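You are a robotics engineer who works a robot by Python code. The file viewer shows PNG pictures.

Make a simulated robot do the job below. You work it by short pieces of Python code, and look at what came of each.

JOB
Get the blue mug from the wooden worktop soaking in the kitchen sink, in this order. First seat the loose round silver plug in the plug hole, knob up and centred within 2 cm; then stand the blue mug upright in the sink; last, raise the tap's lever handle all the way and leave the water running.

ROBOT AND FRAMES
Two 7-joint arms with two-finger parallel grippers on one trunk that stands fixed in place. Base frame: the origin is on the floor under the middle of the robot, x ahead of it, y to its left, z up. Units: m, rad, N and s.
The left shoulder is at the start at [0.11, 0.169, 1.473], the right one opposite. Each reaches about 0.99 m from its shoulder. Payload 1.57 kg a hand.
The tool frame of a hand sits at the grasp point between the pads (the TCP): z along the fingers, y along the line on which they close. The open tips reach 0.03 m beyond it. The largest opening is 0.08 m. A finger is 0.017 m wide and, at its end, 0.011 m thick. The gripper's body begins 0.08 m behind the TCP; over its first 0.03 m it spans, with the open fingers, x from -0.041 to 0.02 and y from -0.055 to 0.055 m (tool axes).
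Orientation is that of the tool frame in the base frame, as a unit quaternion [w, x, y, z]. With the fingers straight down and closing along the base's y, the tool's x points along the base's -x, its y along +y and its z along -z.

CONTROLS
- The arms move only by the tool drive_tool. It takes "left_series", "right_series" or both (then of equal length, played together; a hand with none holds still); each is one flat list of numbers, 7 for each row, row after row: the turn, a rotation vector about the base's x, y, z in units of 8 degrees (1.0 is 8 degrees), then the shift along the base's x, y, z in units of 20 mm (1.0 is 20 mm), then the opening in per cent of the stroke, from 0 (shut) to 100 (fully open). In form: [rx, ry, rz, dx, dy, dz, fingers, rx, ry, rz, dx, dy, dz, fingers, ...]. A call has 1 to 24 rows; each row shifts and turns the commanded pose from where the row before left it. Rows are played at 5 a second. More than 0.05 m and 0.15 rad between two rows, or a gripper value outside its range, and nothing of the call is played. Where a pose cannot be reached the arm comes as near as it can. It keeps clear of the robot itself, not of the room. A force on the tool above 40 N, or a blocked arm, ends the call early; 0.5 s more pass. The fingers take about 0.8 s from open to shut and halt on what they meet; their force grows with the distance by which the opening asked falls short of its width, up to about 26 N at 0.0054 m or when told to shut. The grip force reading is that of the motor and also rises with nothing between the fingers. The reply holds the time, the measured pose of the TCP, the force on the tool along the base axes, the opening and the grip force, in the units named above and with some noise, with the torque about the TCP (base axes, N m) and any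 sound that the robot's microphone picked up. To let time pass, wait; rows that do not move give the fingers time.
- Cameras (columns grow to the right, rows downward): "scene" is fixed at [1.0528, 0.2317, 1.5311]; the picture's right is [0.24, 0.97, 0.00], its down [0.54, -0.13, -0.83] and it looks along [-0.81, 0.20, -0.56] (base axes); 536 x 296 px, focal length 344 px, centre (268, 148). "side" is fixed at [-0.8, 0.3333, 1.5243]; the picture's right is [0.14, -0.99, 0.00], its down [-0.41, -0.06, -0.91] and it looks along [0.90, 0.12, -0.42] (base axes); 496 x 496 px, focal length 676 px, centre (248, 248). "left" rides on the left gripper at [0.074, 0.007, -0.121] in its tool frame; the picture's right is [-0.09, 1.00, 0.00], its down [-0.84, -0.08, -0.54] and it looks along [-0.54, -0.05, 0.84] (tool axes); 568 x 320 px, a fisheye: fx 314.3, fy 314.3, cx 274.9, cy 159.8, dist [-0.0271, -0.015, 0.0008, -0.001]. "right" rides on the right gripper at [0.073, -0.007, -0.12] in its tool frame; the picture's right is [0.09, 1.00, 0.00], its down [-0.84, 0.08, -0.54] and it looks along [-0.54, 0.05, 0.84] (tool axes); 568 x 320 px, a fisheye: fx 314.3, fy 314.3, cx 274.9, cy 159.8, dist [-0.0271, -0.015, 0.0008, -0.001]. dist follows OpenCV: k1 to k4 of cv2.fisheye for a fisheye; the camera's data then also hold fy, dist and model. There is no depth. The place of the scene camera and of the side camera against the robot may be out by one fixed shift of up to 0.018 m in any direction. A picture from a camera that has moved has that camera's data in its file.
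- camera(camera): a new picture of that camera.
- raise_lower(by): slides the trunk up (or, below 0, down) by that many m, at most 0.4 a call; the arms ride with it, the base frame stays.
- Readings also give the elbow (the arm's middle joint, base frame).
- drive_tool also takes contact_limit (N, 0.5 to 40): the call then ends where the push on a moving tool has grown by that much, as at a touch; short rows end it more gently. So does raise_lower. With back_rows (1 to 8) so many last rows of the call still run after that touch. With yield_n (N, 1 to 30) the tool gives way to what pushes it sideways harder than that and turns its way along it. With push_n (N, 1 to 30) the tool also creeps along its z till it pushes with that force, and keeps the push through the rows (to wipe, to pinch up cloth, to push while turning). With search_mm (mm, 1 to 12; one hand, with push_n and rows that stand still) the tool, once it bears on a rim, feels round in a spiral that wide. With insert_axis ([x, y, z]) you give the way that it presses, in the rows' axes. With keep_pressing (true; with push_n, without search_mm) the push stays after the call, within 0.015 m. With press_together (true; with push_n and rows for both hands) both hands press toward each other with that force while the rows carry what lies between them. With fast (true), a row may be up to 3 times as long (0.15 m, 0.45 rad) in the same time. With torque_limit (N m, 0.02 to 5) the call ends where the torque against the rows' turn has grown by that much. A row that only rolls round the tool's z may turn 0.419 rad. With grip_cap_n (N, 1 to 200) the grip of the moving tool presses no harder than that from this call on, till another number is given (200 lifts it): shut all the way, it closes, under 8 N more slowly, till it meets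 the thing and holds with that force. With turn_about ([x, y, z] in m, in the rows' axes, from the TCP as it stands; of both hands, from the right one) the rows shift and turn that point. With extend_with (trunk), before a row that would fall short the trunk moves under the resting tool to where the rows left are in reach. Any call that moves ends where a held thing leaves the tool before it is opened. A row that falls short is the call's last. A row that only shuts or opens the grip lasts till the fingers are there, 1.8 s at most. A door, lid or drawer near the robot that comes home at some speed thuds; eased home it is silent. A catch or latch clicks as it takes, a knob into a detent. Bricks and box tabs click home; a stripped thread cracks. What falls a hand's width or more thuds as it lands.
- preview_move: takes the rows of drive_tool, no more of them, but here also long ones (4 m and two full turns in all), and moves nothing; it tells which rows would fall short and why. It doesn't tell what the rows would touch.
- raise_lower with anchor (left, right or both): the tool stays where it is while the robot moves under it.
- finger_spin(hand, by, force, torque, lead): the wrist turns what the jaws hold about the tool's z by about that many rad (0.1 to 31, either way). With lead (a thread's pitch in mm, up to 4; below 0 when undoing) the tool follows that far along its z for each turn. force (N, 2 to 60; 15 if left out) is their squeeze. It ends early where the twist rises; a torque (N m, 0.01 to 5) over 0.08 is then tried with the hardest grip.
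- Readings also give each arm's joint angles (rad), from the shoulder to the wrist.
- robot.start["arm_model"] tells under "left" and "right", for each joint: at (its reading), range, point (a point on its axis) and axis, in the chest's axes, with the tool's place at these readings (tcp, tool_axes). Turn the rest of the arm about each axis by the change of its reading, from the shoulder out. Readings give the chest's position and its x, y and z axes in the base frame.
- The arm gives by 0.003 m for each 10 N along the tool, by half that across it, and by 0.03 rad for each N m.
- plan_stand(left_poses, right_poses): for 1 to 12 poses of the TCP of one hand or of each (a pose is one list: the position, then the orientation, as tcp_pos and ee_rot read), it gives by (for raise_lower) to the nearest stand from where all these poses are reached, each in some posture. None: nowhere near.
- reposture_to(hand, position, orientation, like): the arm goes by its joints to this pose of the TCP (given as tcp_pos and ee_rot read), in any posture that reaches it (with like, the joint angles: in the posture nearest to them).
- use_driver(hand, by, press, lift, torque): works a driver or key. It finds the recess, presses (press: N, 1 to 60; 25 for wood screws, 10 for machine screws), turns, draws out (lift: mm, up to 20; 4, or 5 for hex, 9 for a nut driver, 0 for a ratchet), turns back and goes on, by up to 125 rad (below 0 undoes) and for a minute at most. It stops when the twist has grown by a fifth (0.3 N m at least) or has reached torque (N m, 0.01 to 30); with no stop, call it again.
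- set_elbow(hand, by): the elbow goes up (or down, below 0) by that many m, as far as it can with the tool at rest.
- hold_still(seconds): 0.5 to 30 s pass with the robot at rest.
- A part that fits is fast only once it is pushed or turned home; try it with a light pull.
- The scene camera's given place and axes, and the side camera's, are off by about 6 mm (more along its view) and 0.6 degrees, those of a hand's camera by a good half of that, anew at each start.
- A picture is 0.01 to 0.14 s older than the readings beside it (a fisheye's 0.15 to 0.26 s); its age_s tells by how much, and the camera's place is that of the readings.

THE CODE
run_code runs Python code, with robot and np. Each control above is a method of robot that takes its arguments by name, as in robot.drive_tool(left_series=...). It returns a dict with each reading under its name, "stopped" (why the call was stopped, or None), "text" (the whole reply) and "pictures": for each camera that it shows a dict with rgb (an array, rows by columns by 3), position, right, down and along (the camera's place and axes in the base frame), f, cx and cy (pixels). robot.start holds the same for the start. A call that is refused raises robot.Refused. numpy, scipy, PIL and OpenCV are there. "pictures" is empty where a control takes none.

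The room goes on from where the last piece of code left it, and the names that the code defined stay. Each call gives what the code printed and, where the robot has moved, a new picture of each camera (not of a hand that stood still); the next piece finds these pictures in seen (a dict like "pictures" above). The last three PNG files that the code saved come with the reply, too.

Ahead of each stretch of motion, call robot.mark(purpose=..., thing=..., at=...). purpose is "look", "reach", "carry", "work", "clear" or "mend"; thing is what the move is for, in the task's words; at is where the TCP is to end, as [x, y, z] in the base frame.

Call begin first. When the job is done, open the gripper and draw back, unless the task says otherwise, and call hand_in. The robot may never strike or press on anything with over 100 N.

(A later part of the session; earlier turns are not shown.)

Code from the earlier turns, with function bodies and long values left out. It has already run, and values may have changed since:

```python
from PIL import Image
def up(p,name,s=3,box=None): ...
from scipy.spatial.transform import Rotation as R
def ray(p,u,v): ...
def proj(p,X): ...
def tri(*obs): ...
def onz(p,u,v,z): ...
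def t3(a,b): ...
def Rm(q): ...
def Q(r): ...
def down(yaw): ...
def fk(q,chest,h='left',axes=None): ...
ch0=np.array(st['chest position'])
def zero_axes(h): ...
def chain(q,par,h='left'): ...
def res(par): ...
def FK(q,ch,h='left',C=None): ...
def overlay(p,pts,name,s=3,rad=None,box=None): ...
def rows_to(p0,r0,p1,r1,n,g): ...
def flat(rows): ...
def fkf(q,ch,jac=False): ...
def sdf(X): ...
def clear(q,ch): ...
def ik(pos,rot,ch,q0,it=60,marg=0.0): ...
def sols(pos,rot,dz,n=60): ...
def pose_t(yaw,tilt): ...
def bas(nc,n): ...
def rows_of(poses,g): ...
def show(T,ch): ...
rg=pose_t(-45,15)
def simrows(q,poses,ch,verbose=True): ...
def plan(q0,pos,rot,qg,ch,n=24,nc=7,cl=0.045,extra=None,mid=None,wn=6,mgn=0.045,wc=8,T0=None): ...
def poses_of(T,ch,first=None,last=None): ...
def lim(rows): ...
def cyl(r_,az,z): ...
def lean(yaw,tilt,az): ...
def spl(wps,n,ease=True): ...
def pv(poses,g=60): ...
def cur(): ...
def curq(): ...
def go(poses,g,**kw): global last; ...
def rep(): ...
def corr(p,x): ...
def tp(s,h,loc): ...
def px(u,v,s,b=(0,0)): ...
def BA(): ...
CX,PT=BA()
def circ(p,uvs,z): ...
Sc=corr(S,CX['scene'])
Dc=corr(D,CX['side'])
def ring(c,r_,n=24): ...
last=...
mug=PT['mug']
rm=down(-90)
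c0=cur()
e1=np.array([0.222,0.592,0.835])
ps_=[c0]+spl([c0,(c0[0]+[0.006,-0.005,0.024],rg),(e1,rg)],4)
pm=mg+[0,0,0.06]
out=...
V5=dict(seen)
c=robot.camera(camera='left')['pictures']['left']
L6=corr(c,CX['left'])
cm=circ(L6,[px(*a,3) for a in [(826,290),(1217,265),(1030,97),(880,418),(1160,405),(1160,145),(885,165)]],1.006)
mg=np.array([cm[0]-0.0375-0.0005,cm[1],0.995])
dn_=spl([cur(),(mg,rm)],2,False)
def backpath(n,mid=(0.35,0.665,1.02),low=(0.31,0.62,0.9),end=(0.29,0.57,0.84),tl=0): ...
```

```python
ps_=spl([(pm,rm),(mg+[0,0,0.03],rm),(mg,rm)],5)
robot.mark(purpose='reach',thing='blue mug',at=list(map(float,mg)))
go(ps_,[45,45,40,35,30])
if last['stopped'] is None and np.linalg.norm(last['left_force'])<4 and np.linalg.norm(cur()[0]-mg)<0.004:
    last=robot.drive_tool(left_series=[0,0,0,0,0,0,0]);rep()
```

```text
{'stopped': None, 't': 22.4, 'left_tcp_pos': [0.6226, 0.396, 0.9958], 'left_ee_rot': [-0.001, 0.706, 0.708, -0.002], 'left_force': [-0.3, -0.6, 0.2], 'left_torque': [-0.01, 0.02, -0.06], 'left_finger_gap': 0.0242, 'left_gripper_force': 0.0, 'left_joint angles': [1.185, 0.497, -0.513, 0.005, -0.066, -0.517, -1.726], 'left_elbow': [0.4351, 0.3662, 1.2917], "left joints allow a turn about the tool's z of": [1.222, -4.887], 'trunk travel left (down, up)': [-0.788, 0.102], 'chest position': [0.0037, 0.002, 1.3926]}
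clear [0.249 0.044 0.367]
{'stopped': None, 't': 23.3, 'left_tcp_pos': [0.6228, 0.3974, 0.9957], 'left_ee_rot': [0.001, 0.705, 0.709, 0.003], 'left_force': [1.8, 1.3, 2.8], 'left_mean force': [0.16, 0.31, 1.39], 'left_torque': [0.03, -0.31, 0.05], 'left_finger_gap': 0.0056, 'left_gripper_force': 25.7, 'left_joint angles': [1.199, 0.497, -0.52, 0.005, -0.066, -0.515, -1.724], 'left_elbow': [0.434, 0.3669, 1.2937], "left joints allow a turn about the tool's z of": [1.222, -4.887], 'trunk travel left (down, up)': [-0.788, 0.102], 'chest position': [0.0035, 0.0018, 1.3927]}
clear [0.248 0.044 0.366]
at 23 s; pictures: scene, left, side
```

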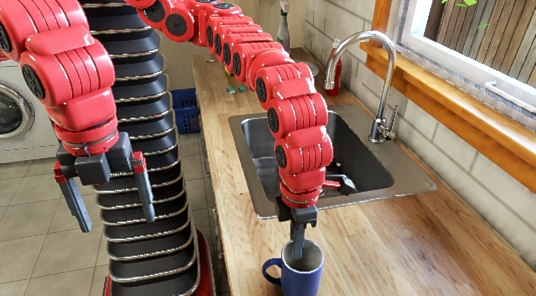

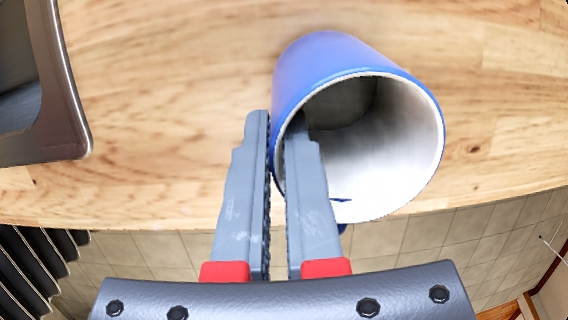

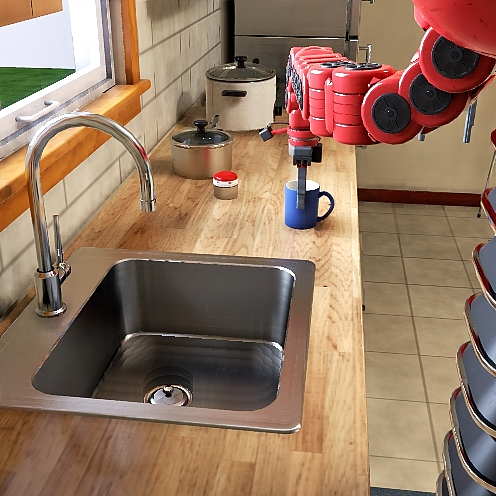

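```python
V7=dict(seen);st7=last
print('floor edge',onz(Dc,600/3,1008/3,0.752),onz(Dc,800/3,1025/3,0.752),onz(Sc,860/3,463/3,0.752))
HS=np.array([[0.084,0.007,-0.137,0.027],[-0.01,0.035,-0.105,0.033],[-0.01,-0.035,-0.105,0.033],[0,0.02,0.02,0.012],[0,-0.02,0.02,0.012]])
MP=rm.inv().apply(np.array(ring([cm[0],cm[1],0.914],0.04,12)+ring([cm[0],cm[1],1.006],0.04,12)+[[0.649,0.323,0.97],[0.651,0.34,0.93]])-mg)
def mugcl(p,Ro): return min(d.min() for d in sdf(p+MP@Ro.T))
lf=mg+[-0.012,0.02,0.05]
lift=spl([(mg,rm),(mg+[-0.002,0.003,0.022],rm),(lf,rm)],4);ql=simrows(curq()[0],lift,ch0)[-1]
for pos,rot in [([0.325,0.56,1.02],lean(-62,16,88)),([0.33,0.58,1.03],lean(-65,16,88))]:
    qb,e=ik(pos,rot,ch0,[1.3,0.15,-0.55,0.45,-1.1,-0.63,-2.7],marg=0.035);print(qb,e)
    for q in np.linspace(ql,qb,11):
        p,Ro,_=fkf(q,ch0);print(p,Ro[:,2].round(2),np.array([c.min() for c in clear(q,ch0)]),round(mugcl(p,Ro),3))
    d_=spl([(np.array(pos),rot),([0.31,0.555,0.92],lean(-64,8,88)),([0.293,0.55,0.84],down(-64))],10)
    simrows(qb,d_,ch0);print([round(mugcl(p,r.as_matrix()),3) for p,r in d_])
```

```text
floor edge [0.399 0.589 0.752] [0.396 0.447 0.752] [-0.013  0.571  0.752]
[ 1.182  0.502 -0.506  0.017 -0.056 -0.534 -1.743] 0.000 [0.621 0.4   1.009] [0.25  0.059 0.349]
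[ 1.205  0.505 -0.517  0.026 -0.047 -0.549 -1.746] 0.000 [0.619 0.403 1.022] [0.248 0.072 0.346]
[ 1.232  0.509 -0.526  0.034 -0.04  -0.562 -1.756] 0.000 [0.615 0.41  1.034] [0.245 0.084 0.339]
[ 1.259  0.511 -0.532  0.042 -0.033 -0.574 -1.77 ] 0.000 [0.61  0.418 1.045] [0.242 0.095 0.331]
[ 1.139  0.164 -0.56   0.518 -1.382 -0.646 -2.766] 1.813461740843581e-05
[0.61  0.418 1.045] [-0.  0. -1.] [0.242 0.095 0.331] 0.046
[0.636 0.432 1.062] [ 0.1   0.06 -0.99] [0.243 0.11  0.327] 0.063
[0.652 0.45  1.081] [ 0.2   0.12 -0.97] [0.246 0.128 0.321] 0.082
[0.656 0.474 1.099] [ 0.27  0.18 -0.95] [0.252 0.145 0.31 ] 0.101
[0.646 0.501 1.113] [ 0.32  0.24 -0.92] [0.26  0.159 0.296] 0.116
[0.622 0.53  1.119] [ 0.33  0.3  -0.9 ] [0.27  0.165 0.278] 0.124
[0.584 0.556 1.116] [ 0.31  0.34 -0.89] [0.28  0.162 0.259] 0.121
[0.533 0.577 1.104] [ 0.26  0.37 -0.89] [0.25  0.149 0.24 ] 0.108
[0.47  0.586 1.081] [ 0.19  0.37 -0.91] [0.193 0.128 0.226] 0.084
[0.4   0.582 1.052] [ 0.1   0.34 -0.93] [0.126 0.107 0.223] 0.053
[0.325 0.56  1.02 ] [ 0.01  0.28 -0.96] [0.059 0.107 0.236] 0.039
[ 1.159  0.158 -0.563  0.513 -1.366 -0.642 -2.762] 0.000 [0.324 0.56  1.011] [0.058 0.101 0.235]
[ 1.201  0.145 -0.568  0.502 -1.333 -0.634 -2.755] 0.000 [0.321 0.559 0.994] [0.055 0.092 0.232]
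[ 1.256  0.13  -0.57   0.487 -1.291 -0.625 -2.745] 0.000 [0.318 0.558 0.972] [0.052 0.084 0.229]
[ 1.316  0.117 -0.57   0.47  -1.247 -0.616 -2.733] 0.000 [0.315 0.557 0.95 ] [0.053 0.081 0.228]
[ 1.378  0.106 -0.566  0.451 -1.202 -0.609 -2.72 ] 0.000 [0.312 0.555 0.929] [0.059 0.083 0.229]
[ 1.443  0.097 -0.558  0.43  -1.156 -0.602 -2.703] 0.000 [0.308 0.554 0.907] [0.069 0.087 0.232]
[ 1.51   0.091 -0.548  0.407 -1.108 -0.596 -2.683] 0.000 [0.303 0.553 0.886] [0.076 0.08  0.237]
[ 1.579  0.088 -0.534  0.382 -1.059 -0.589 -2.658] 0.000 [0.299 0.552 0.865] [0.074 0.072 0.244]
[ 1.633  0.088 -0.522  0.36  -1.018 -0.584 -2.636] 0.000 [0.295 0.551 0.848] [0.075 0.068 0.241]
[ 1.66   0.089 -0.515  0.349 -0.997 -0.581 -2.623] 0.000 [0.293 0.55  0.84 ] [0.076 0.063 0.24 ]
[np.float64(0.039), np.float64(0.034), np.float64(0.029), np.float64(0.032), np.float64(0.035), np.float64(0.039), np.float64(0.043), np.float64(0.047), np.float64(0.038), np.float64(0.022), np.float64(0.014)]
[ 1.237  0.179 -0.582  0.485 -1.367 -0.646 -2.779] 6.670784022423347e-05
[0.61  0.418 1.045] [-0.  0. -1.] [0.242 0.095 0.331] 0.046
[0.632 0.435 1.06 ] [ 0.09  0.06 -0.99] [0.242 0.109 0.325] 0.061
[0.645 0.455 1.077] [ 0.18  0.12 -0.98] [0.244 0.125 0.316] 0.078
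[0.647 0.48  1.094] [ 0.24  0.18 -0.95] [0.248 0.141 0.303] 0.096
[0.637 0.509 1.108] [ 0.29  0.24 -0.93] [0.254 0.154 0.288] 0.11
[0.613 0.538 1.115] [ 0.3   0.3  -0.91] [0.262 0.161 0.269] 0.118
[0.577 0.566 1.115] [ 0.28  0.34 -0.9 ] [0.273 0.161 0.25 ] 0.118
[0.528 0.587 1.105] [ 0.24  0.37 -0.9 ] [0.243 0.151 0.23 ] 0.108
[0.468 0.599 1.086] [ 0.18  0.37 -0.91] [0.191 0.133 0.214] 0.088
[0.401 0.598 1.061] [ 0.1   0.34 -0.94] [0.132 0.114 0.207] 0.06
[0.33 0.58 1.03] [ 0.01  0.28 -0.96] [0.065 0.11  0.215] 0.043
[ 1.245  0.172 -0.584  0.484 -1.358 -0.641 -2.776] 0.000 [0.328 0.578 1.021] [0.063 0.104 0.216]
[ 1.264  0.156 -0.586  0.481 -1.338 -0.633 -2.767] 0.000 [0.325 0.573 1.003] [0.06  0.094 0.218]
[ 1.296  0.138 -0.588  0.474 -1.309 -0.622 -2.755] 0.000 [0.321 0.567 0.98 ] [0.056 0.084 0.22 ]
[ 1.336  0.122 -0.588  0.463 -1.275 -0.613 -2.742] 0.000 [0.317 0.562 0.957] [0.053 0.08  0.223]
[ 1.386  0.107 -0.584  0.45  -1.237 -0.604 -2.727] 0.000 [0.313 0.557 0.935] [0.057 0.082 0.227]
[ 1.446  0.096 -0.577  0.431 -1.193 -0.597 -2.71 ] 0.000 [0.308 0.554 0.912] [0.067 0.087 0.232]
[ 1.515  0.088 -0.565  0.408 -1.143 -0.591 -2.689] 0.000 [0.304 0.552 0.889] [0.077 0.082 0.238]
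[ 1.589  0.085 -0.549  0.381 -1.088 -0.585 -2.664] 0.000 [0.299 0.551 0.867] [0.074 0.072 0.245]
[ 1.649  0.085 -0.535  0.357 -1.042 -0.58  -2.639] 0.000 [0.295 0.55  0.849] [0.075 0.068 0.241]
[ 1.68   0.086 -0.527  0.344 -1.018 -0.577 -2.626] 0.000 [0.293 0.55  0.84 ] [0.076 0.063 0.24 ]
[np.float64(0.043), np.float64(0.036), np.float64(0.027), np.float64(0.029), np.float64(0.033), np.float64(0.038), np.float64(0.042), np.float64(0.047), np.float64(0.04), np.float64(0.023), np.float64(0.014)]
at 23 s; pictures: none, as the robot has not moved
```

```python
posB=[0.325,0.565,1.03];rotB=lean(-62,17,88)
qb,e=ik(posB,rotB,ch0,[1.3,0.15,-0.55,0.45,-1.1,-0.63,-2.7],marg=0.035);print(qb,e);assert e<1e-3
robot.mark(purpose='carry',thing='blue mug',at=posB)
go(lift,0)
if last['stopped'] is None and last['left_finger_gap']>0.003 and last['left_force'][2]<-1:
    last=robot.reposture_to(hand='left',position=posB,orientation=Q(rotB),like=[float(x) for x in qb]);rep()
```

```text
[ 1.139  0.172 -0.563  0.518 -1.398 -0.646 -2.774] 2.5246288312953883e-05
{'stopped': None, 't': 24.8, 'left_tcp_pos': [0.6098, 0.417, 1.045], 'left_ee_rot': [-0.003, 0.705, 0.709, 0.0], 'left_force': [-0.2, 0.7, -2.2], 'left_torque': [-0.03, 0.11, 0.01], 'left_finger_gap': 0.0056, 'left_gripper_force': 26.0, 'left_joint angles': [1.299, 0.511, -0.562, 0.038, -0.037, -0.571, -1.749], 'left_elbow': [0.4157, 0.3795, 1.3151], "left joints allow a turn about the tool's z of": [1.222, -4.887], 'trunk travel left (down, up)': [-0.788, 0.102], 'chest position': [0.0056, 0.002, 1.3931]}
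clear [0.24  0.092 0.336]
{'stopped': None, 't': 28.7, 'left_tcp_pos': [0.3251, 0.5644, 1.0299], 'left_ee_rot': [-0.07, 0.509, 0.848, 0.127], 'left_force': [0.7, 0.6, -3.4], 'left_torque': [-0.08, 0.13, 0.01], 'left_finger_gap': 0.0056, 'left_gripper_force': 26.7, 'left_joint angles': [1.084, 0.173, -0.496, 0.534, -1.318, -0.674, -2.777], 'left_elbow': [0.3432, 0.3123, 1.1892], 'trunk travel left (down, up)': [-0.788, 0.102], 'chest position': [0.0035, 0.0021, 1.3926]}
clear [0.055 0.116 0.235]
at 29 s; pictures: scene, left, side
```

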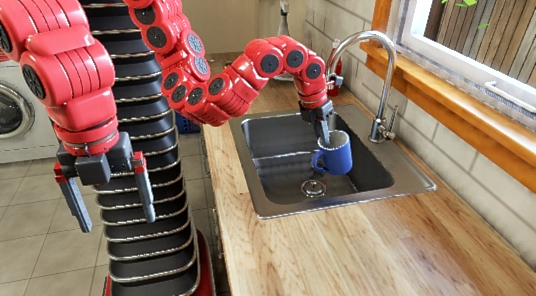

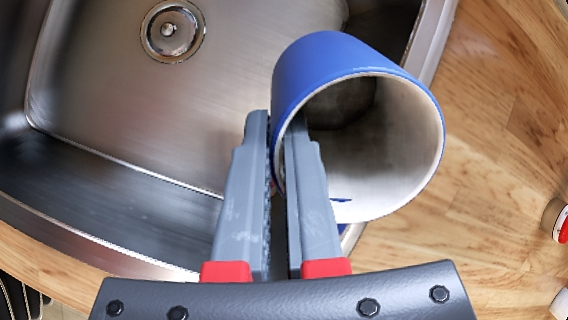

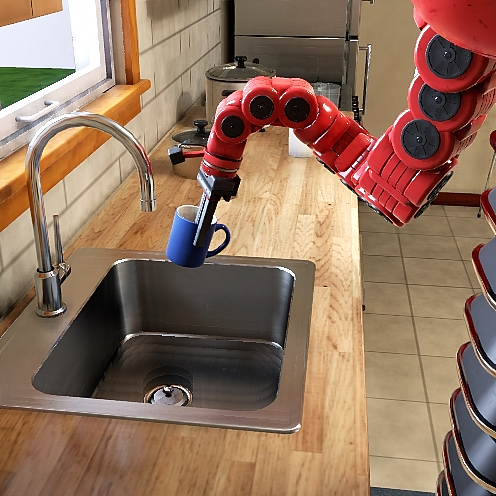

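```python
pd=np.array([0.286,0.55,0.838]);rd=down(-64)
d_=spl([cur(),([0.306,0.555,0.925],lean(-63,8,88)),(pd,rd)],11)
T=simrows(curq()[0],d_,ch0,False);print(np.array([[c.min() for c in clear(q,ch0)] for q in T]).min(0),[round(mugcl(p,r.as_matrix()),3) for p,r in d_])
t_=pv(d_+[(pd-[0,0,0.02],rd)],0);print(t_);assert t_=='every row is in reach'
robot.mark(purpose='carry',thing='blue mug',at=[0.286,0.55,0.825])
go(d_,0)
if last['stopped'] is None:
    last=robot.drive_tool(left_series=[0,0,0,0,0,-0.15,0]*9,contact_limit=4);rep()
```

```text
[0.047 0.061 0.227] [np.float64(0.046), np.float64(0.041), np.float64(0.033), np.float64(0.033), np.float64(0.037), np.float64(0.041), np.float64(0.045), np.float64(0.05), np.float64(0.054), np.float64(0.035), np.float64(0.02), np.float64(0.012)]
every row is in reach
{'stopped': None, 't': 31.3, 'left_tcp_pos': [0.2843, 0.55, 0.8393], 'left_ee_rot': [-0.003, 0.529, 0.849, 0.002], 'left_force': [-0.2, -0.5, -3.1], 'left_torque': [-0.04, 0.11, -0.04], 'left_finger_gap': 0.0053, 'left_gripper_force': 26.0, 'left_joint angles': [1.616, 0.084, -0.487, 0.37, -0.955, -0.588, -2.655], 'left_elbow': [0.2807, 0.3537, 1.0998], "left joints allow a turn about the tool's z of": [0.349, -5.585], 'trunk travel left (down, up)': [-0.788, 0.102], 'chest position': [0.0032, 0.0023, 1.3925]}
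clear [0.072 0.061 0.242]
{'stopped': "stopped in row 6 (left hand): the force on the tool changed by as much as was asked; the commanded pose now lies on the row's line, as far along as the tool got", 't': 33.1, 'left_tcp_pos': [0.2858, 0.5506, 0.8263], 'left_ee_rot': [0.0, 0.529, 0.849, 0.002], 'left_force': [0.0, 0.4, -0.7], 'left_torque': [0.03, 0.04, 0.02], 'left_finger_gap': 0.0053, 'left_gripper_force': 26.2, 'left_joint angles': [1.635, 0.082, -0.475, 0.358, -0.922, -0.578, -2.637], 'left_elbow': [0.275, 0.3523, 1.0951], "left joints allow a turn about the tool's z of": [0.349, -5.585], 'trunk travel left (down, up)': [-0.787, 0.103], 'chest position': [0.0035, 0.0024, 1.3923], 'stopped in row 6 (left hand)': "the force on the tool changed by as much as was asked; the commanded pose now lies on the row's line, as far along as the tool got"}
clear [0.078 0.047 0.243]
at 33 s; pictures: scene, left, side
```

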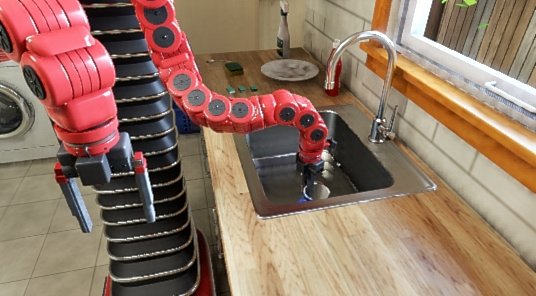

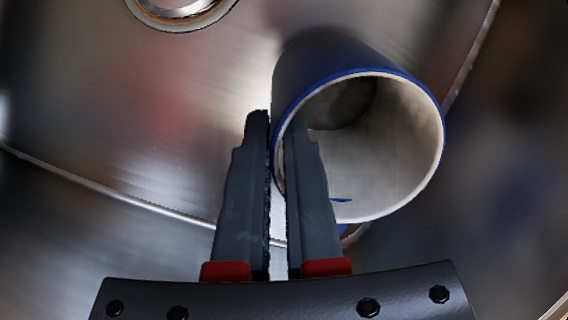

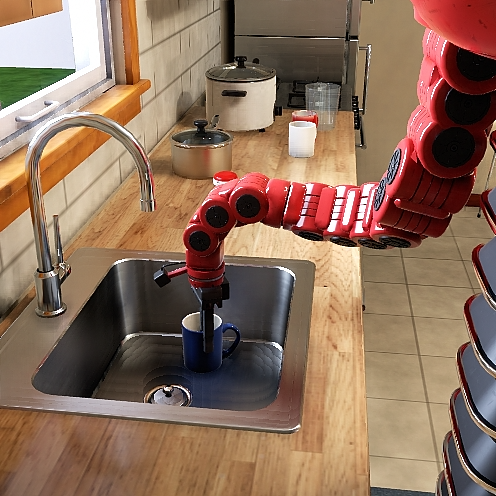

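```python
V8=dict(seen)
top=PT['lever'];sb=np.array([0.254,0.814,0.979]);sd_=(top-sb)/np.linalg.norm(top-sb);print(sd_)
G=top-0.022*sd_;piv=np.array([0.248,0.814,0.963])
def lever_rot(psi,phi):
    z=np.array([-np.sin(np.radians(psi))*np.cos(np.radians(phi)),np.cos(np.radians(psi))*np.cos(np.radians(phi)),-np.sin(np.radians(phi))])
    y=np.cross(z,sd_);y/=np.linalg.norm(y);return R.from_matrix(np.c_[np.cross(y,z),y,z])
c0=cur();upp=np.array([0.289,0.552,0.89]);rup=lean(-64,2,88)
ups=spl([c0,(c0[0]+[0,0,0.035],rd),(upp,rup)],4);qu=simrows(curq()[0],ups,ch0)[-1]
for psi,phi in [(10,10),(15,10),(15,20),(20,20)]:
    rl=lever_rot(psi,phi);zl=rl.apply([0,0,1]);gl=G-0.015*zl;pl=gl-0.055*zl
    mid_r=R.from_rotvec((rl*rup.inv()).as_rotvec()*0.5)*rup
    path=spl([(upp,rup),(np.array([0.312,0.635,0.985]),mid_r),(pl,rl)],14)
    arc=[(piv+R.from_euler('y',a,degrees=True).apply(gl-piv),R.from_euler('y',a,degrees=True)*rl) for a in (0,10,20,30,40,50)]
    T=simrows(qu,path+arc,ch0,False);print(psi,phi,pv(ups+path[1:]+arc),lim(rows_of(path,0)));print(T[[6,13,14,17,19]]);print(np.array([[c.min() for c in clear(q,ch0)] for q in T]).T)
```

```text
[ 0.083 -0.009  0.997]
[ 1.613  0.093 -0.482  0.367 -0.942 -0.598 -2.643] 0.000 [0.285 0.55  0.843] [0.069 0.066 0.239]
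[ 1.579  0.098 -0.489  0.384 -0.969 -0.615 -2.664] 0.000 [0.286 0.551 0.859] [0.062 0.08  0.239]
[ 1.538  0.102 -0.495  0.401 -0.999 -0.627 -2.685] 0.000 [0.287 0.551 0.874] [0.059 0.086 0.238]
[ 1.492  0.105 -0.5    0.42  -1.032 -0.636 -2.706] 0.000 [0.289 0.552 0.89 ] [0.059 0.094 0.232]
10 10 every row is in reach (np.float64(0.11616140998596255), np.float64(0.022876269798197714))
[[ 1.128  0.105 -0.44   0.459 -1.287 -0.462 -2.684]
 [ 1.223  0.088 -0.252  0.408 -1.328 -0.23  -2.445]
 [ 1.309  0.139 -0.203  0.342 -1.309 -0.218 -2.31 ]
 [ 1.043  0.185 -0.064  0.252 -1.597 -0.278 -2.219]
 [ 0.883  0.224  0.014  0.156 -1.779 -0.315 -2.15 ]]
[[0.065 0.063 0.063 0.067 0.075 0.084 0.089 0.088 0.079 0.068 0.056 0.045 0.039 0.036 0.019 0.034 0.049 0.063 0.076 0.087]
 [0.094 0.096 0.094 0.09  0.089 0.092 0.099 0.099 0.096 0.097 0.101 0.096 0.087 0.083 0.088 0.085 0.082 0.076 0.061 0.047]
 [0.228 0.223 0.22  0.219 0.219 0.221 0.223 0.21  0.193 0.175 0.156 0.137 0.122 0.114 0.062 0.062 0.062 0.062 0.062 0.062]]
15 10 every row is in reach (np.float64(0.1147031070340034), np.float64(0.02271242836705797))
[[ 1.122  0.115 -0.428  0.447 -1.314 -0.475 -2.611]
 [ 1.134  0.114 -0.202  0.384 -1.422 -0.285 -2.251]
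 [ 1.219  0.16  -0.159  0.323 -1.383 -0.266 -2.14 ]
 [ 0.959  0.211 -0.028  0.207 -1.663 -0.321 -2.039]
 [ 0.803  0.272  0.044  0.068 -1.886 -0.365 -1.886]]
[[0.065 0.063 0.063 0.068 0.077 0.086 0.093 0.093 0.085 0.075 0.065 0.056 0.05  0.048 0.019 0.034 0.049 0.063 0.076 0.087]
 [0.094 0.096 0.095 0.091 0.09  0.093 0.1   0.098 0.095 0.096 0.101 0.096 0.088 0.084 0.091 0.088 0.086 0.069 0.052 0.028]
 [0.228 0.223 0.219 0.218 0.219 0.22  0.221 0.21  0.192 0.173 0.154 0.135 0.12  0.112 0.06  0.06  0.06  0.06  0.06  0.06 ]]
15 20 every row is in reach (np.float64(0.10362764064471414), np.float64(0.023753377842741244))
[[ 1.166  0.13  -0.439  0.444 -1.28  -0.504 -2.668]
 [ 1.222  0.133 -0.306  0.408 -1.292 -0.324 -2.592]
 [ 1.338  0.171 -0.265  0.341 -1.235 -0.301 -2.47 ]
 [ 1.057  0.234 -0.112  0.215 -1.538 -0.355 -2.269]
 [ 0.882  0.316 -0.024  0.041 -1.754 -0.4   -2.007]]
[[0.064 0.064 0.062 0.067 0.074 0.082 0.089 0.083 0.073 0.063 0.052 0.043 0.036 0.034 0.02  0.034 0.049 0.062 0.075 0.087]
 [0.094 0.096 0.095 0.09  0.09  0.093 0.1   0.099 0.096 0.099 0.105 0.116 0.116 0.114 0.114 0.107 0.099 0.084 0.063 0.041]
 [0.228 0.221 0.215 0.212 0.21  0.209 0.207 0.205 0.191 0.172 0.153 0.133 0.114 0.105 0.06  0.06  0.06  0.06  0.06  0.06 ]]
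20 20 left hand would fall short: row 24 (row 24: the arm can't take that pose from this posture; short by 0.009 m and 0.087 rad; the last pose is in reach with the trunk moved by -0.05 m; with extend_with the robot looks for a place from which the rows are in reach) (np.float64(0.1025094262628213), np.float64(0.023691565896493932))
[[ 1.163  0.139 -0.43   0.431 -1.3   -0.515 -2.598]
 [ 1.169  0.159 -0.269  0.379 -1.368 -0.363 -2.414]
 [ 1.276  0.194 -0.231  0.318 -1.301 -0.337 -2.305]
 [ 1.003  0.266 -0.087  0.163 -1.593 -0.389 -2.078]
 [ 0.888  0.385 -0.036 -0.078 -1.846 -0.453 -1.699]]
[[0.064 0.064 0.062 0.067 0.075 0.084 0.091 0.088 0.08  0.071 0.062 0.055 0.05  0.048 0.02  0.034 0.049 0.063 0.075 0.079]
 [0.094 0.096 0.095 0.091 0.091 0.094 0.101 0.098 0.095 0.098 0.105 0.116 0.119 0.117 0.114 0.107 0.097 0.078 0.055 0.042]
 [0.228 0.221 0.215 0.211 0.209 0.208 0.206 0.203 0.189 0.17  0.151 0.131 0.112 0.103 0.059 0.059 0.059 0.059 0.059 0.067]]
at 33 s; pictures: scene, side
```

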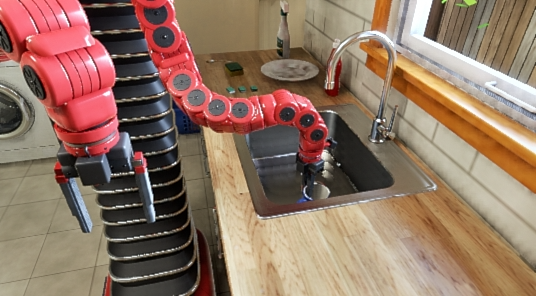

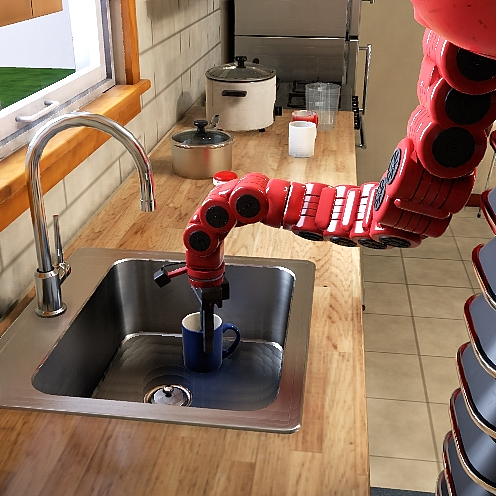

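```python
rl=lever_rot(15,10);zl=rl.apply([0,0,1]);gl=G-0.015*zl;pl=gl-0.055*zl
robot.mark(purpose='clear',thing='blue mug',at=list(map(float,upp)))
go([ups[0]]+ups,38)
assert last['stopped'] is None and abs(last['left_force'][2])<2 and last['left_finger_gap']>0.025
mid_r=R.from_rotvec((rl*rup.inv()).as_rotvec()*0.5)*rup
path=spl([(upp,rup),(np.array([0.312,0.635,0.985]),mid_r),(pl,rl)],15)
t_=pv(path,38);print(t_);assert t_=='every row is in reach'
robot.mark(purpose='reach',thing="tap's lever handle",at=list(map(float,pl)))
go(path,38);print(pl,Q(rl))
```

```text
{'stopped': None, 't': 35.1, 'left_tcp_pos': [0.2894, 0.5509, 0.8898], 'left_ee_rot': [-0.01, 0.531, 0.847, 0.017], 'left_force': [-0.3, -0.1, 0.4], 'left_torque': [0.03, 0.01, -0.03], 'left_finger_gap': 0.0309, 'left_gripper_force': 0.1, 'left_joint angles': [1.461, 0.101, -0.482, 0.431, -1.007, -0.639, -2.716], 'left_elbow': [0.2933, 0.3473, 1.1183], "left joints allow a turn about the tool's z of": [0.349, -5.585], 'trunk travel left (down, up)': [-0.787, 0.103], 'chest position': [0.0031, 0.0018, 1.3925]}
clear [0.059 0.095 0.235]
every row is in reach
{'stopped': None, 't': 38.7, 'left_tcp_pos': [0.2785, 0.7455, 1.0586], 'left_ee_rot': [-0.526, 0.492, 0.588, 0.369], 'left_force': [0.1, -0.3, -0.4], 'left_torque': [0.0, -0.02, 0.02], 'left_finger_gap': 0.0309, 'left_gripper_force': 0.0, 'left_joint angles': [1.131, 0.108, -0.202, 0.391, -1.415, -0.283, -2.267], 'left_elbow': [0.2733, 0.3307, 1.0496], "left joints allow a turn about the tool's z of": [0.698, -5.236], 'trunk travel left (down, up)': [-0.787, 0.103], 'chest position': [0.0026, 0.0024, 1.3917]}
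clear [0.044 0.082 0.114]
[0.277 0.747 1.059] [-0.5250581201793113, 0.490046764496573, 0.5887939006476762, 0.370796280456402]
at 39 s; pictures: scene, left, side
```

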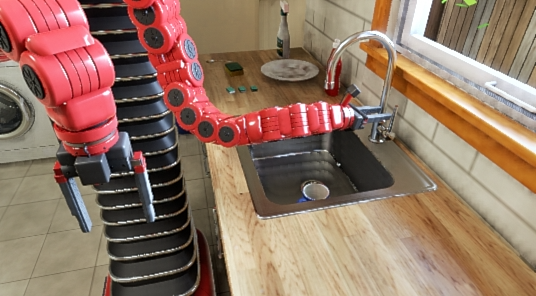

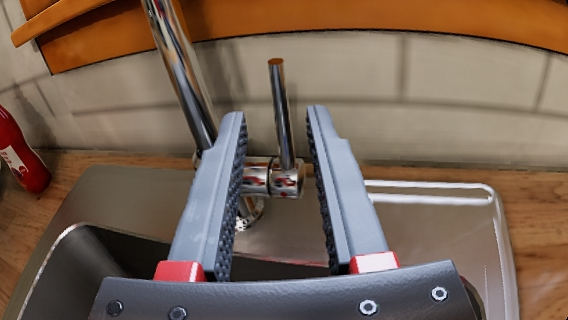

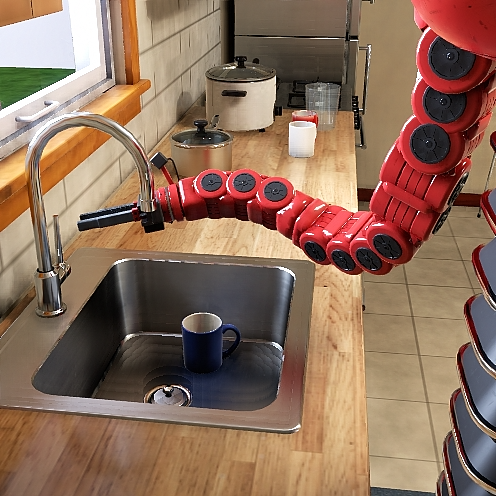

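```python
V9=dict(seen);L9=corr(V9['left'],CX['left'])
overlay(L9,[top,sb,G,piv],'a.png',7,None,(190,45,350,240))
def ony(p,u,v,y):
    o,d=ray(p,u,v);return (o+d*(y-o[1])/d[1]).round(4).tolist()
for n,uv in [('top',(275.5,61.5)),('base',(287,166)),('capc',(286.5,178)),('gap',(269,177)),('end',(304,178))]:print(n,ony(L9,*uv,0.814))
```

```text
top [0.2624, 0.814, 1.0703]
base [0.2556, 0.814, 0.9791]
capc [0.253, 0.814, 0.9648]
gap [0.2378, 0.814, 0.9649]
end [0.2679, 0.814, 0.9659]
at 39 s; pictures: a.png
```

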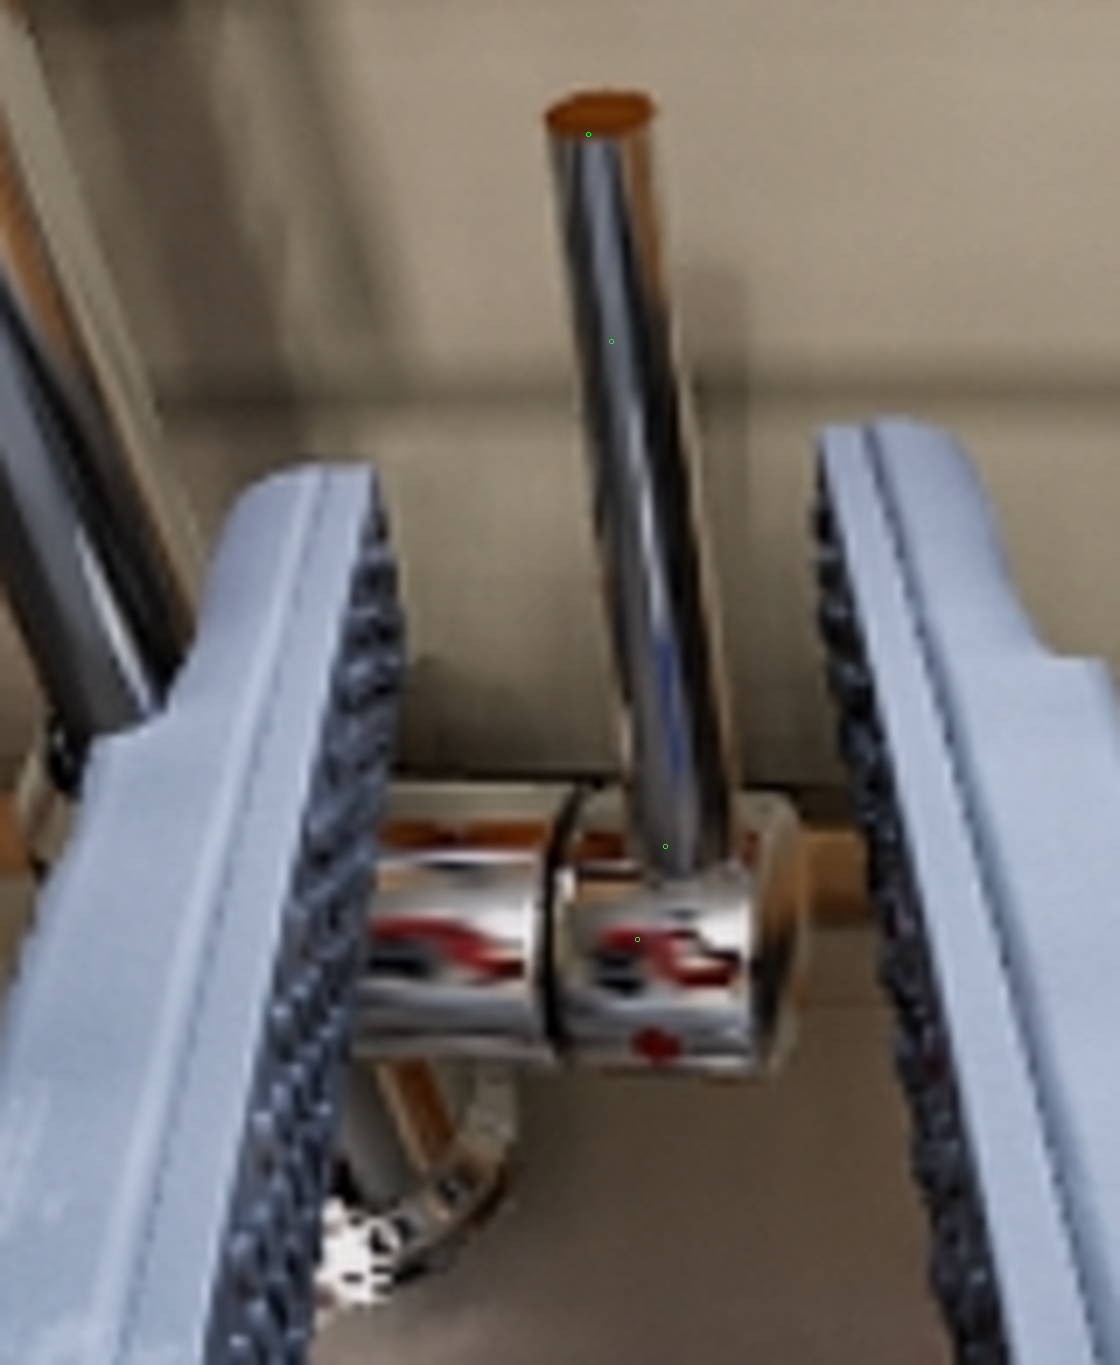

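```python
G=np.array([0.2606,0.814,1.048]);piv=np.array([0.246,0.814,0.965]);gl=G-0.015*zl
robot.mark(purpose='reach',thing="tap's lever handle",at=list(map(float,gl)))
ps_=spl([(pl,rl),((pl+gl)/2,rl),(gl,rl)],5)
go(ps_,[38,38,34,24,16])
assert last['stopped'] is None and np.linalg.norm(last['left_force'])<4
def arcp(a): return (piv+R.from_euler('y',a,degrees=True).apply(gl-piv),R.from_euler('y',a,degrees=True)*rl)
arc=[arcp(a) for a in np.arange(0,40.1,2.5)]
t_=pv(arc,16);print(t_);assert t_=='every row is in reach'
robot.mark(purpose='work',thing="tap's lever handle",at=list(map(float,arcp(30)[0])))
go(arc,16,contact_limit=11);
print('turned',np.degrees((cur()[1]*rl.inv()).as_rotvec()));print(last['text'][:400])
```

```text
{'stopped': None, 't': 40.2, 'left_tcp_pos': [0.2665, 0.7988, 1.0519], 'left_ee_rot': [-0.528, 0.491, 0.586, 0.37], 'left_force': [2.1, -0.1, 1.8], 'left_torque': [0.02, -0.07, -0.04], 'left_finger_gap': 0.013, 'left_gripper_force': 1.6, 'left_joint angles': [1.199, 0.155, -0.147, 0.33, -1.36, -0.269, -2.152], 'left_elbow': [0.2578, 0.3818, 1.0584], "left joints allow a turn about the tool's z of": [0.873, -5.061], 'trunk travel left (down, up)': [-0.787, 0.103], 'chest position': [0.0048, 0.0016, 1.3927]}
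clear [0.019 0.089 0.063]
every row is in reach
{'stopped': "stopped in row 5 (left hand): the force on the tool changed by as much as was asked; the commanded pose now lies on the row's line, as far along as the tool got", 't': 41.7, 'left_tcp_pos': [0.2661, 0.8001, 1.0494], 'left_ee_rot': [0.565, -0.506, -0.559, -0.333], 'left_force': [-6.4, -0.4, -0.5], 'left_torque': [0.01, -0.07, 0.06], 'left_finger_gap': 0.014, 'left_gripper_force': 3.4, 'left_joint angles': [1.131, 0.168, -0.103, 0.309, -1.412, -0.288, -2.128], 'left_elbow': [0.2629, 0.384, 1.0541], "left joints allow a turn about the tool's z of": [0.873, -5.061], 'trunk travel left (down, up)': [-0.786, 0.104], 'chest position': [0.0027, 0.0027, 1.3912], 'stopped in row 5 (left hand)': "the force on the tool changed by as much as was asked; the commanded pose now lies on the row's line, as far along as the tool got"}
clear [0.019 0.086 0.059]
turned [-0.001  7.298  1.223]
t: 41.7
left_tcp_pos: [0.2661, 0.8001, 1.0494]
left_ee_rot: [0.565, -0.506, -0.559, -0.333]
left_force: [-6.4, -0.4, -0.5]
left_torque: [0.01, -0.07, 0.06]
left_finger_gap: 0.014
left_gripper_force: 3.4
left_joint angles: [1.131, 0.168, -0.103, 0.309, -1.412, -0.288, -2.128]
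left_elbow: [0.2629, 0.384, 1.0541]
right_tcp_pos: [0.6315, 0.1032, 1.159]
right_ee_rot: [-0.002, 0.003, 1.0, -0.001]
right_
at 42 s; pictures: scene, left, side
```

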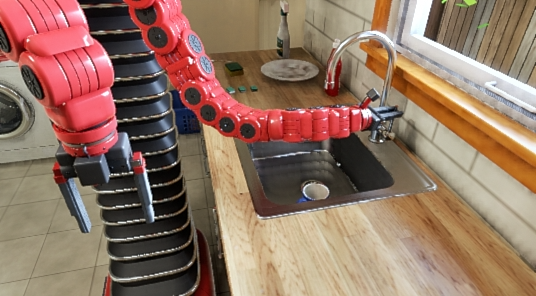

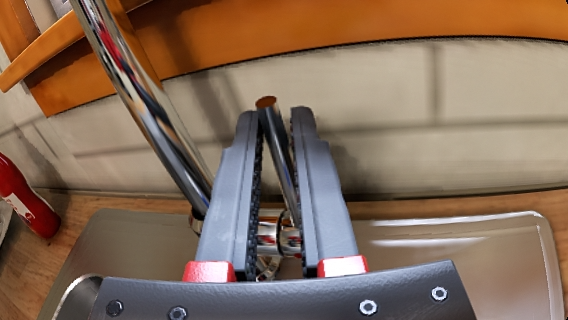

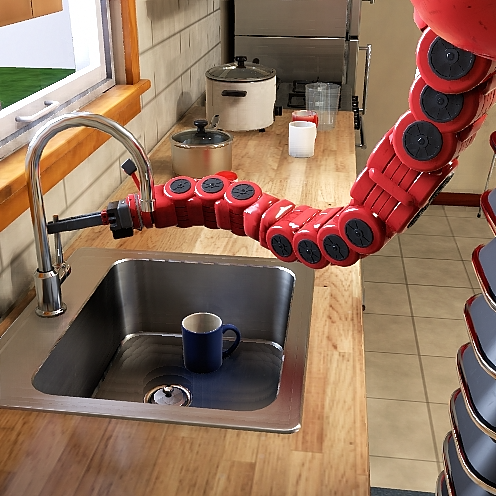

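```python
V10=dict(seen);L10=corr(V10['left'],CX['left'])
top=np.array([0.2624,0.814,1.0703]);sb=np.array([0.2556,0.814,0.979])
overlay(L10,[top,sb,[0.2378,0.814,0.965+0.017],[0.2378,0.814-0.017,0.965]],'a.png',7,None,(190,80,350,280))
a=Image.fromarray(V9['side']['rgb']).crop((25,205,95,320)).resize((700,1150),Image.LANCZOS);b=Image.fromarray(V10['side']['rgb']).crop((25,205,95,320)).resize((700,1150),Image.LANCZOS)
im=Image.new('RGB',(1400,1150));im.paste(a,(0,0));im.paste(b,(700,0));im.save('b.png')
print(ony(L10,266,102,0.814));print(last['text'])
```

```text
[0.2637, 0.814, 1.068]
t: 41.7
left_tcp_pos: [0.2661, 0.8001, 1.0494]
left_ee_rot: [0.565, -0.506, -0.559, -0.333]
left_force: [-6.4, -0.4, -0.5]
left_torque: [0.01, -0.07, 0.06]
left_finger_gap: 0.014
left_gripper_force: 3.4
left_joint angles: [1.131, 0.168, -0.103, 0.309, -1.412, -0.288, -2.128]
left_elbow: [0.2629, 0.384, 1.0541]
right_tcp_pos: [0.6315, 0.1032, 1.159]
right_ee_rot: [-0.002, 0.003, 1.0, -0.001]
right_force: [0.6, -0.2, 0.5]
right_torque: [-0.01, -0.01, -0.01]
right_finger_gap: 0.0804
right_gripper_force: 0.1
right_joint angles: [0.061, 0.578, -0.356, 0.072, 0.117, -0.66, 0.695]
right_elbow: [0.4776, -0.0237, 1.3871]
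left joints allow a turn about the tool's z of: [0.873, -5.061]
trunk travel left (down, up): [-0.786, 0.104]
chest position: [0.0027, 0.0027, 1.3912]
chest axes: [[1.0, -0.0005, -0.0022], [0.0005, 1.0, -0.0013], [0.0022, 0.0013, 1.0]]
stopped in row 5 (left hand): the force on the tool changed by as much as was asked; the commanded pose now lies on the row's line, as far along as the tool got
at 42 s; pictures: a.png, b.png
```

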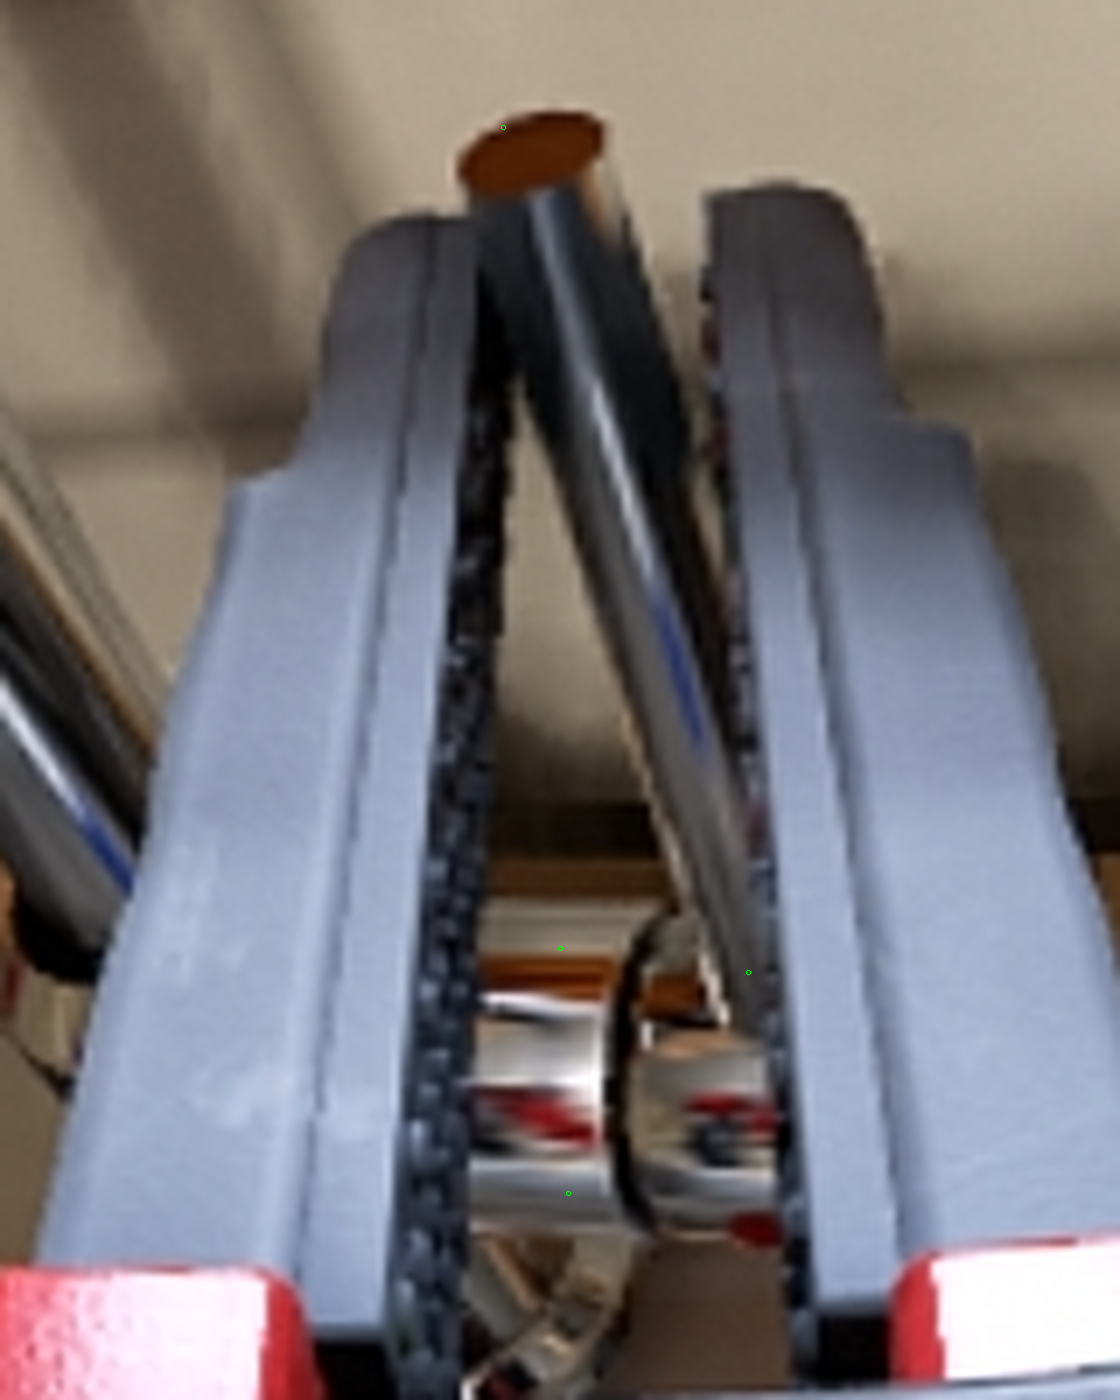

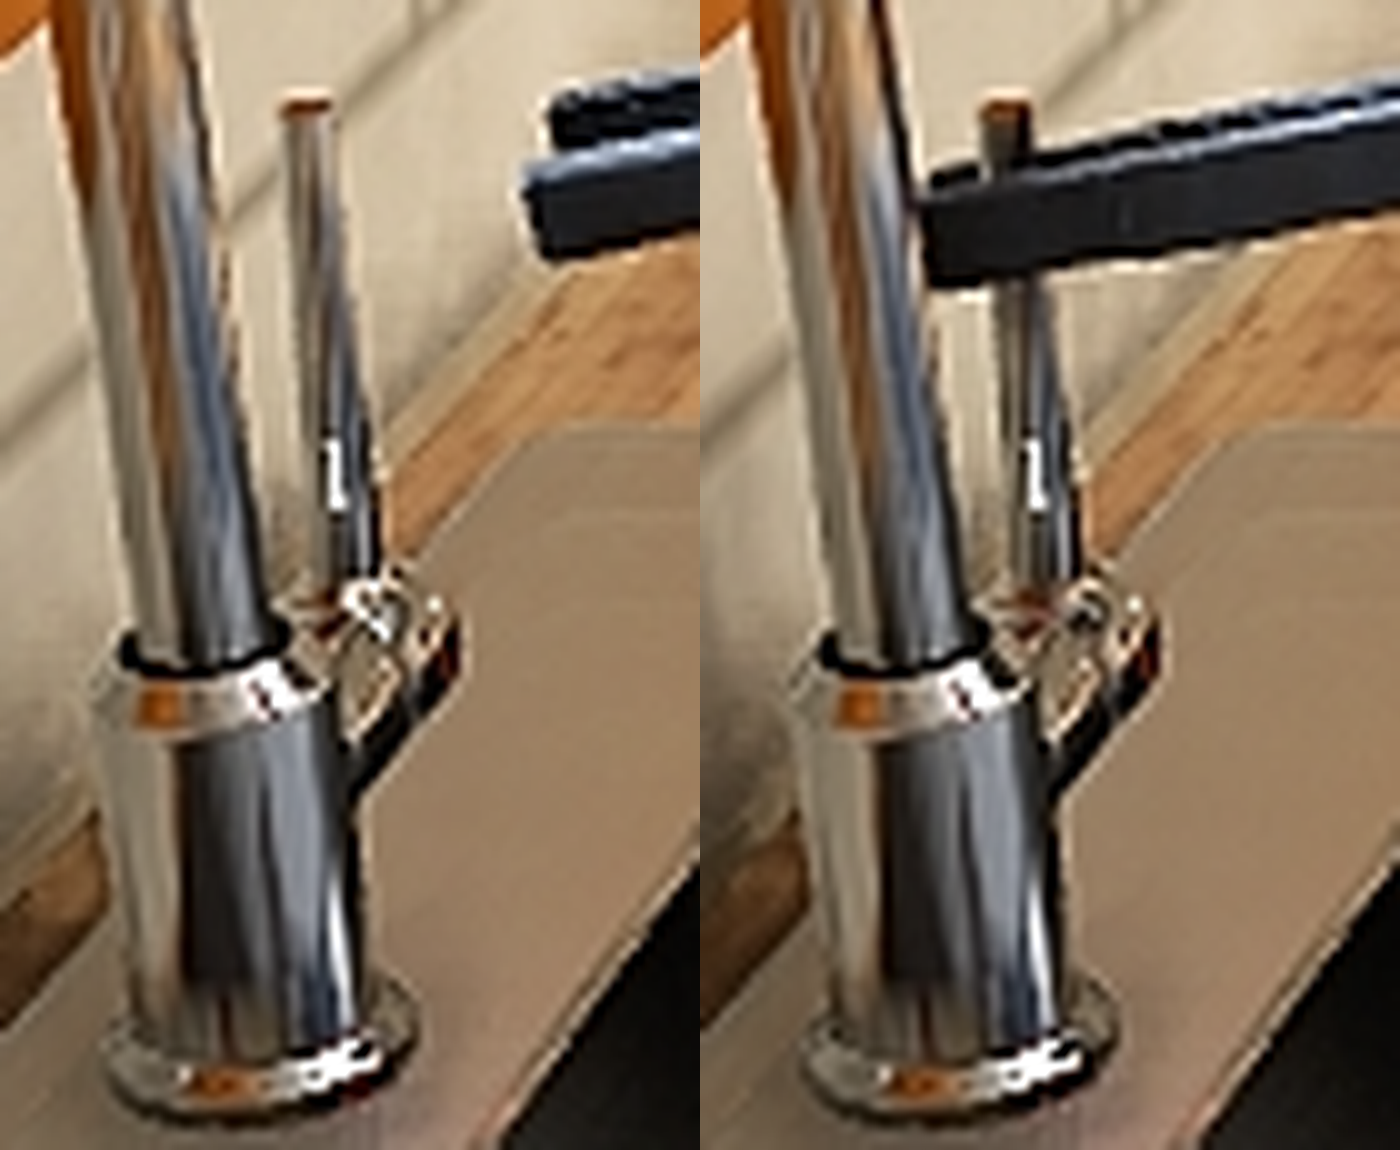

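```python
c0=cur();rv=(rl*c0[1].inv()).as_rotvec();print(np.degrees(rv))
robot.mark(purpose='mend',thing="tap's lever handle",at=list(map(float,c0[0])))
rows=[list(rv/2/np.radians(8))+[-0.002/0.02,0,0,16],list(rv/2/np.radians(8))+[-0.001/0.02,0,0,16],[0,0,0,0,0,0,0],[0,0,0,0,0,0,0]]
last=robot.drive_tool(left_series=flat(rows),grip_cap_n=14);rep();print(np.degrees((cur()[1]*rl.inv()).as_rotvec()))
```

```text
[ 0.001 -7.298 -1.223]
{'stopped': None, 't': 44.7, 'left_tcp_pos': [0.2649, 0.8004, 1.0493], 'left_ee_rot': [-0.523, 0.489, 0.588, 0.376], 'left_force': [0.4, 2.7, 1.5], 'left_mean force': [0.71, 1.69, 0.46], 'left_torque': [-0.01, -0.29, -0.07], 'left_finger_gap': 0.0113, 'left_gripper_force': 12.0, 'left_joint angles': [1.185, 0.155, -0.131, 0.33, -1.332, -0.267, -2.136], 'left_elbow': [0.2584, 0.3812, 1.0578], "left joints allow a turn about the tool's z of": [0.873, -5.061], 'trunk travel left (down, up)': [-0.786, 0.104], 'chest position': [0.0032, 0.0031, 1.3913]}
clear [0.018 0.086 0.06 ]
[ 0.332 -0.428 -0.375]
at 45 s; pictures: scene, left, side
```

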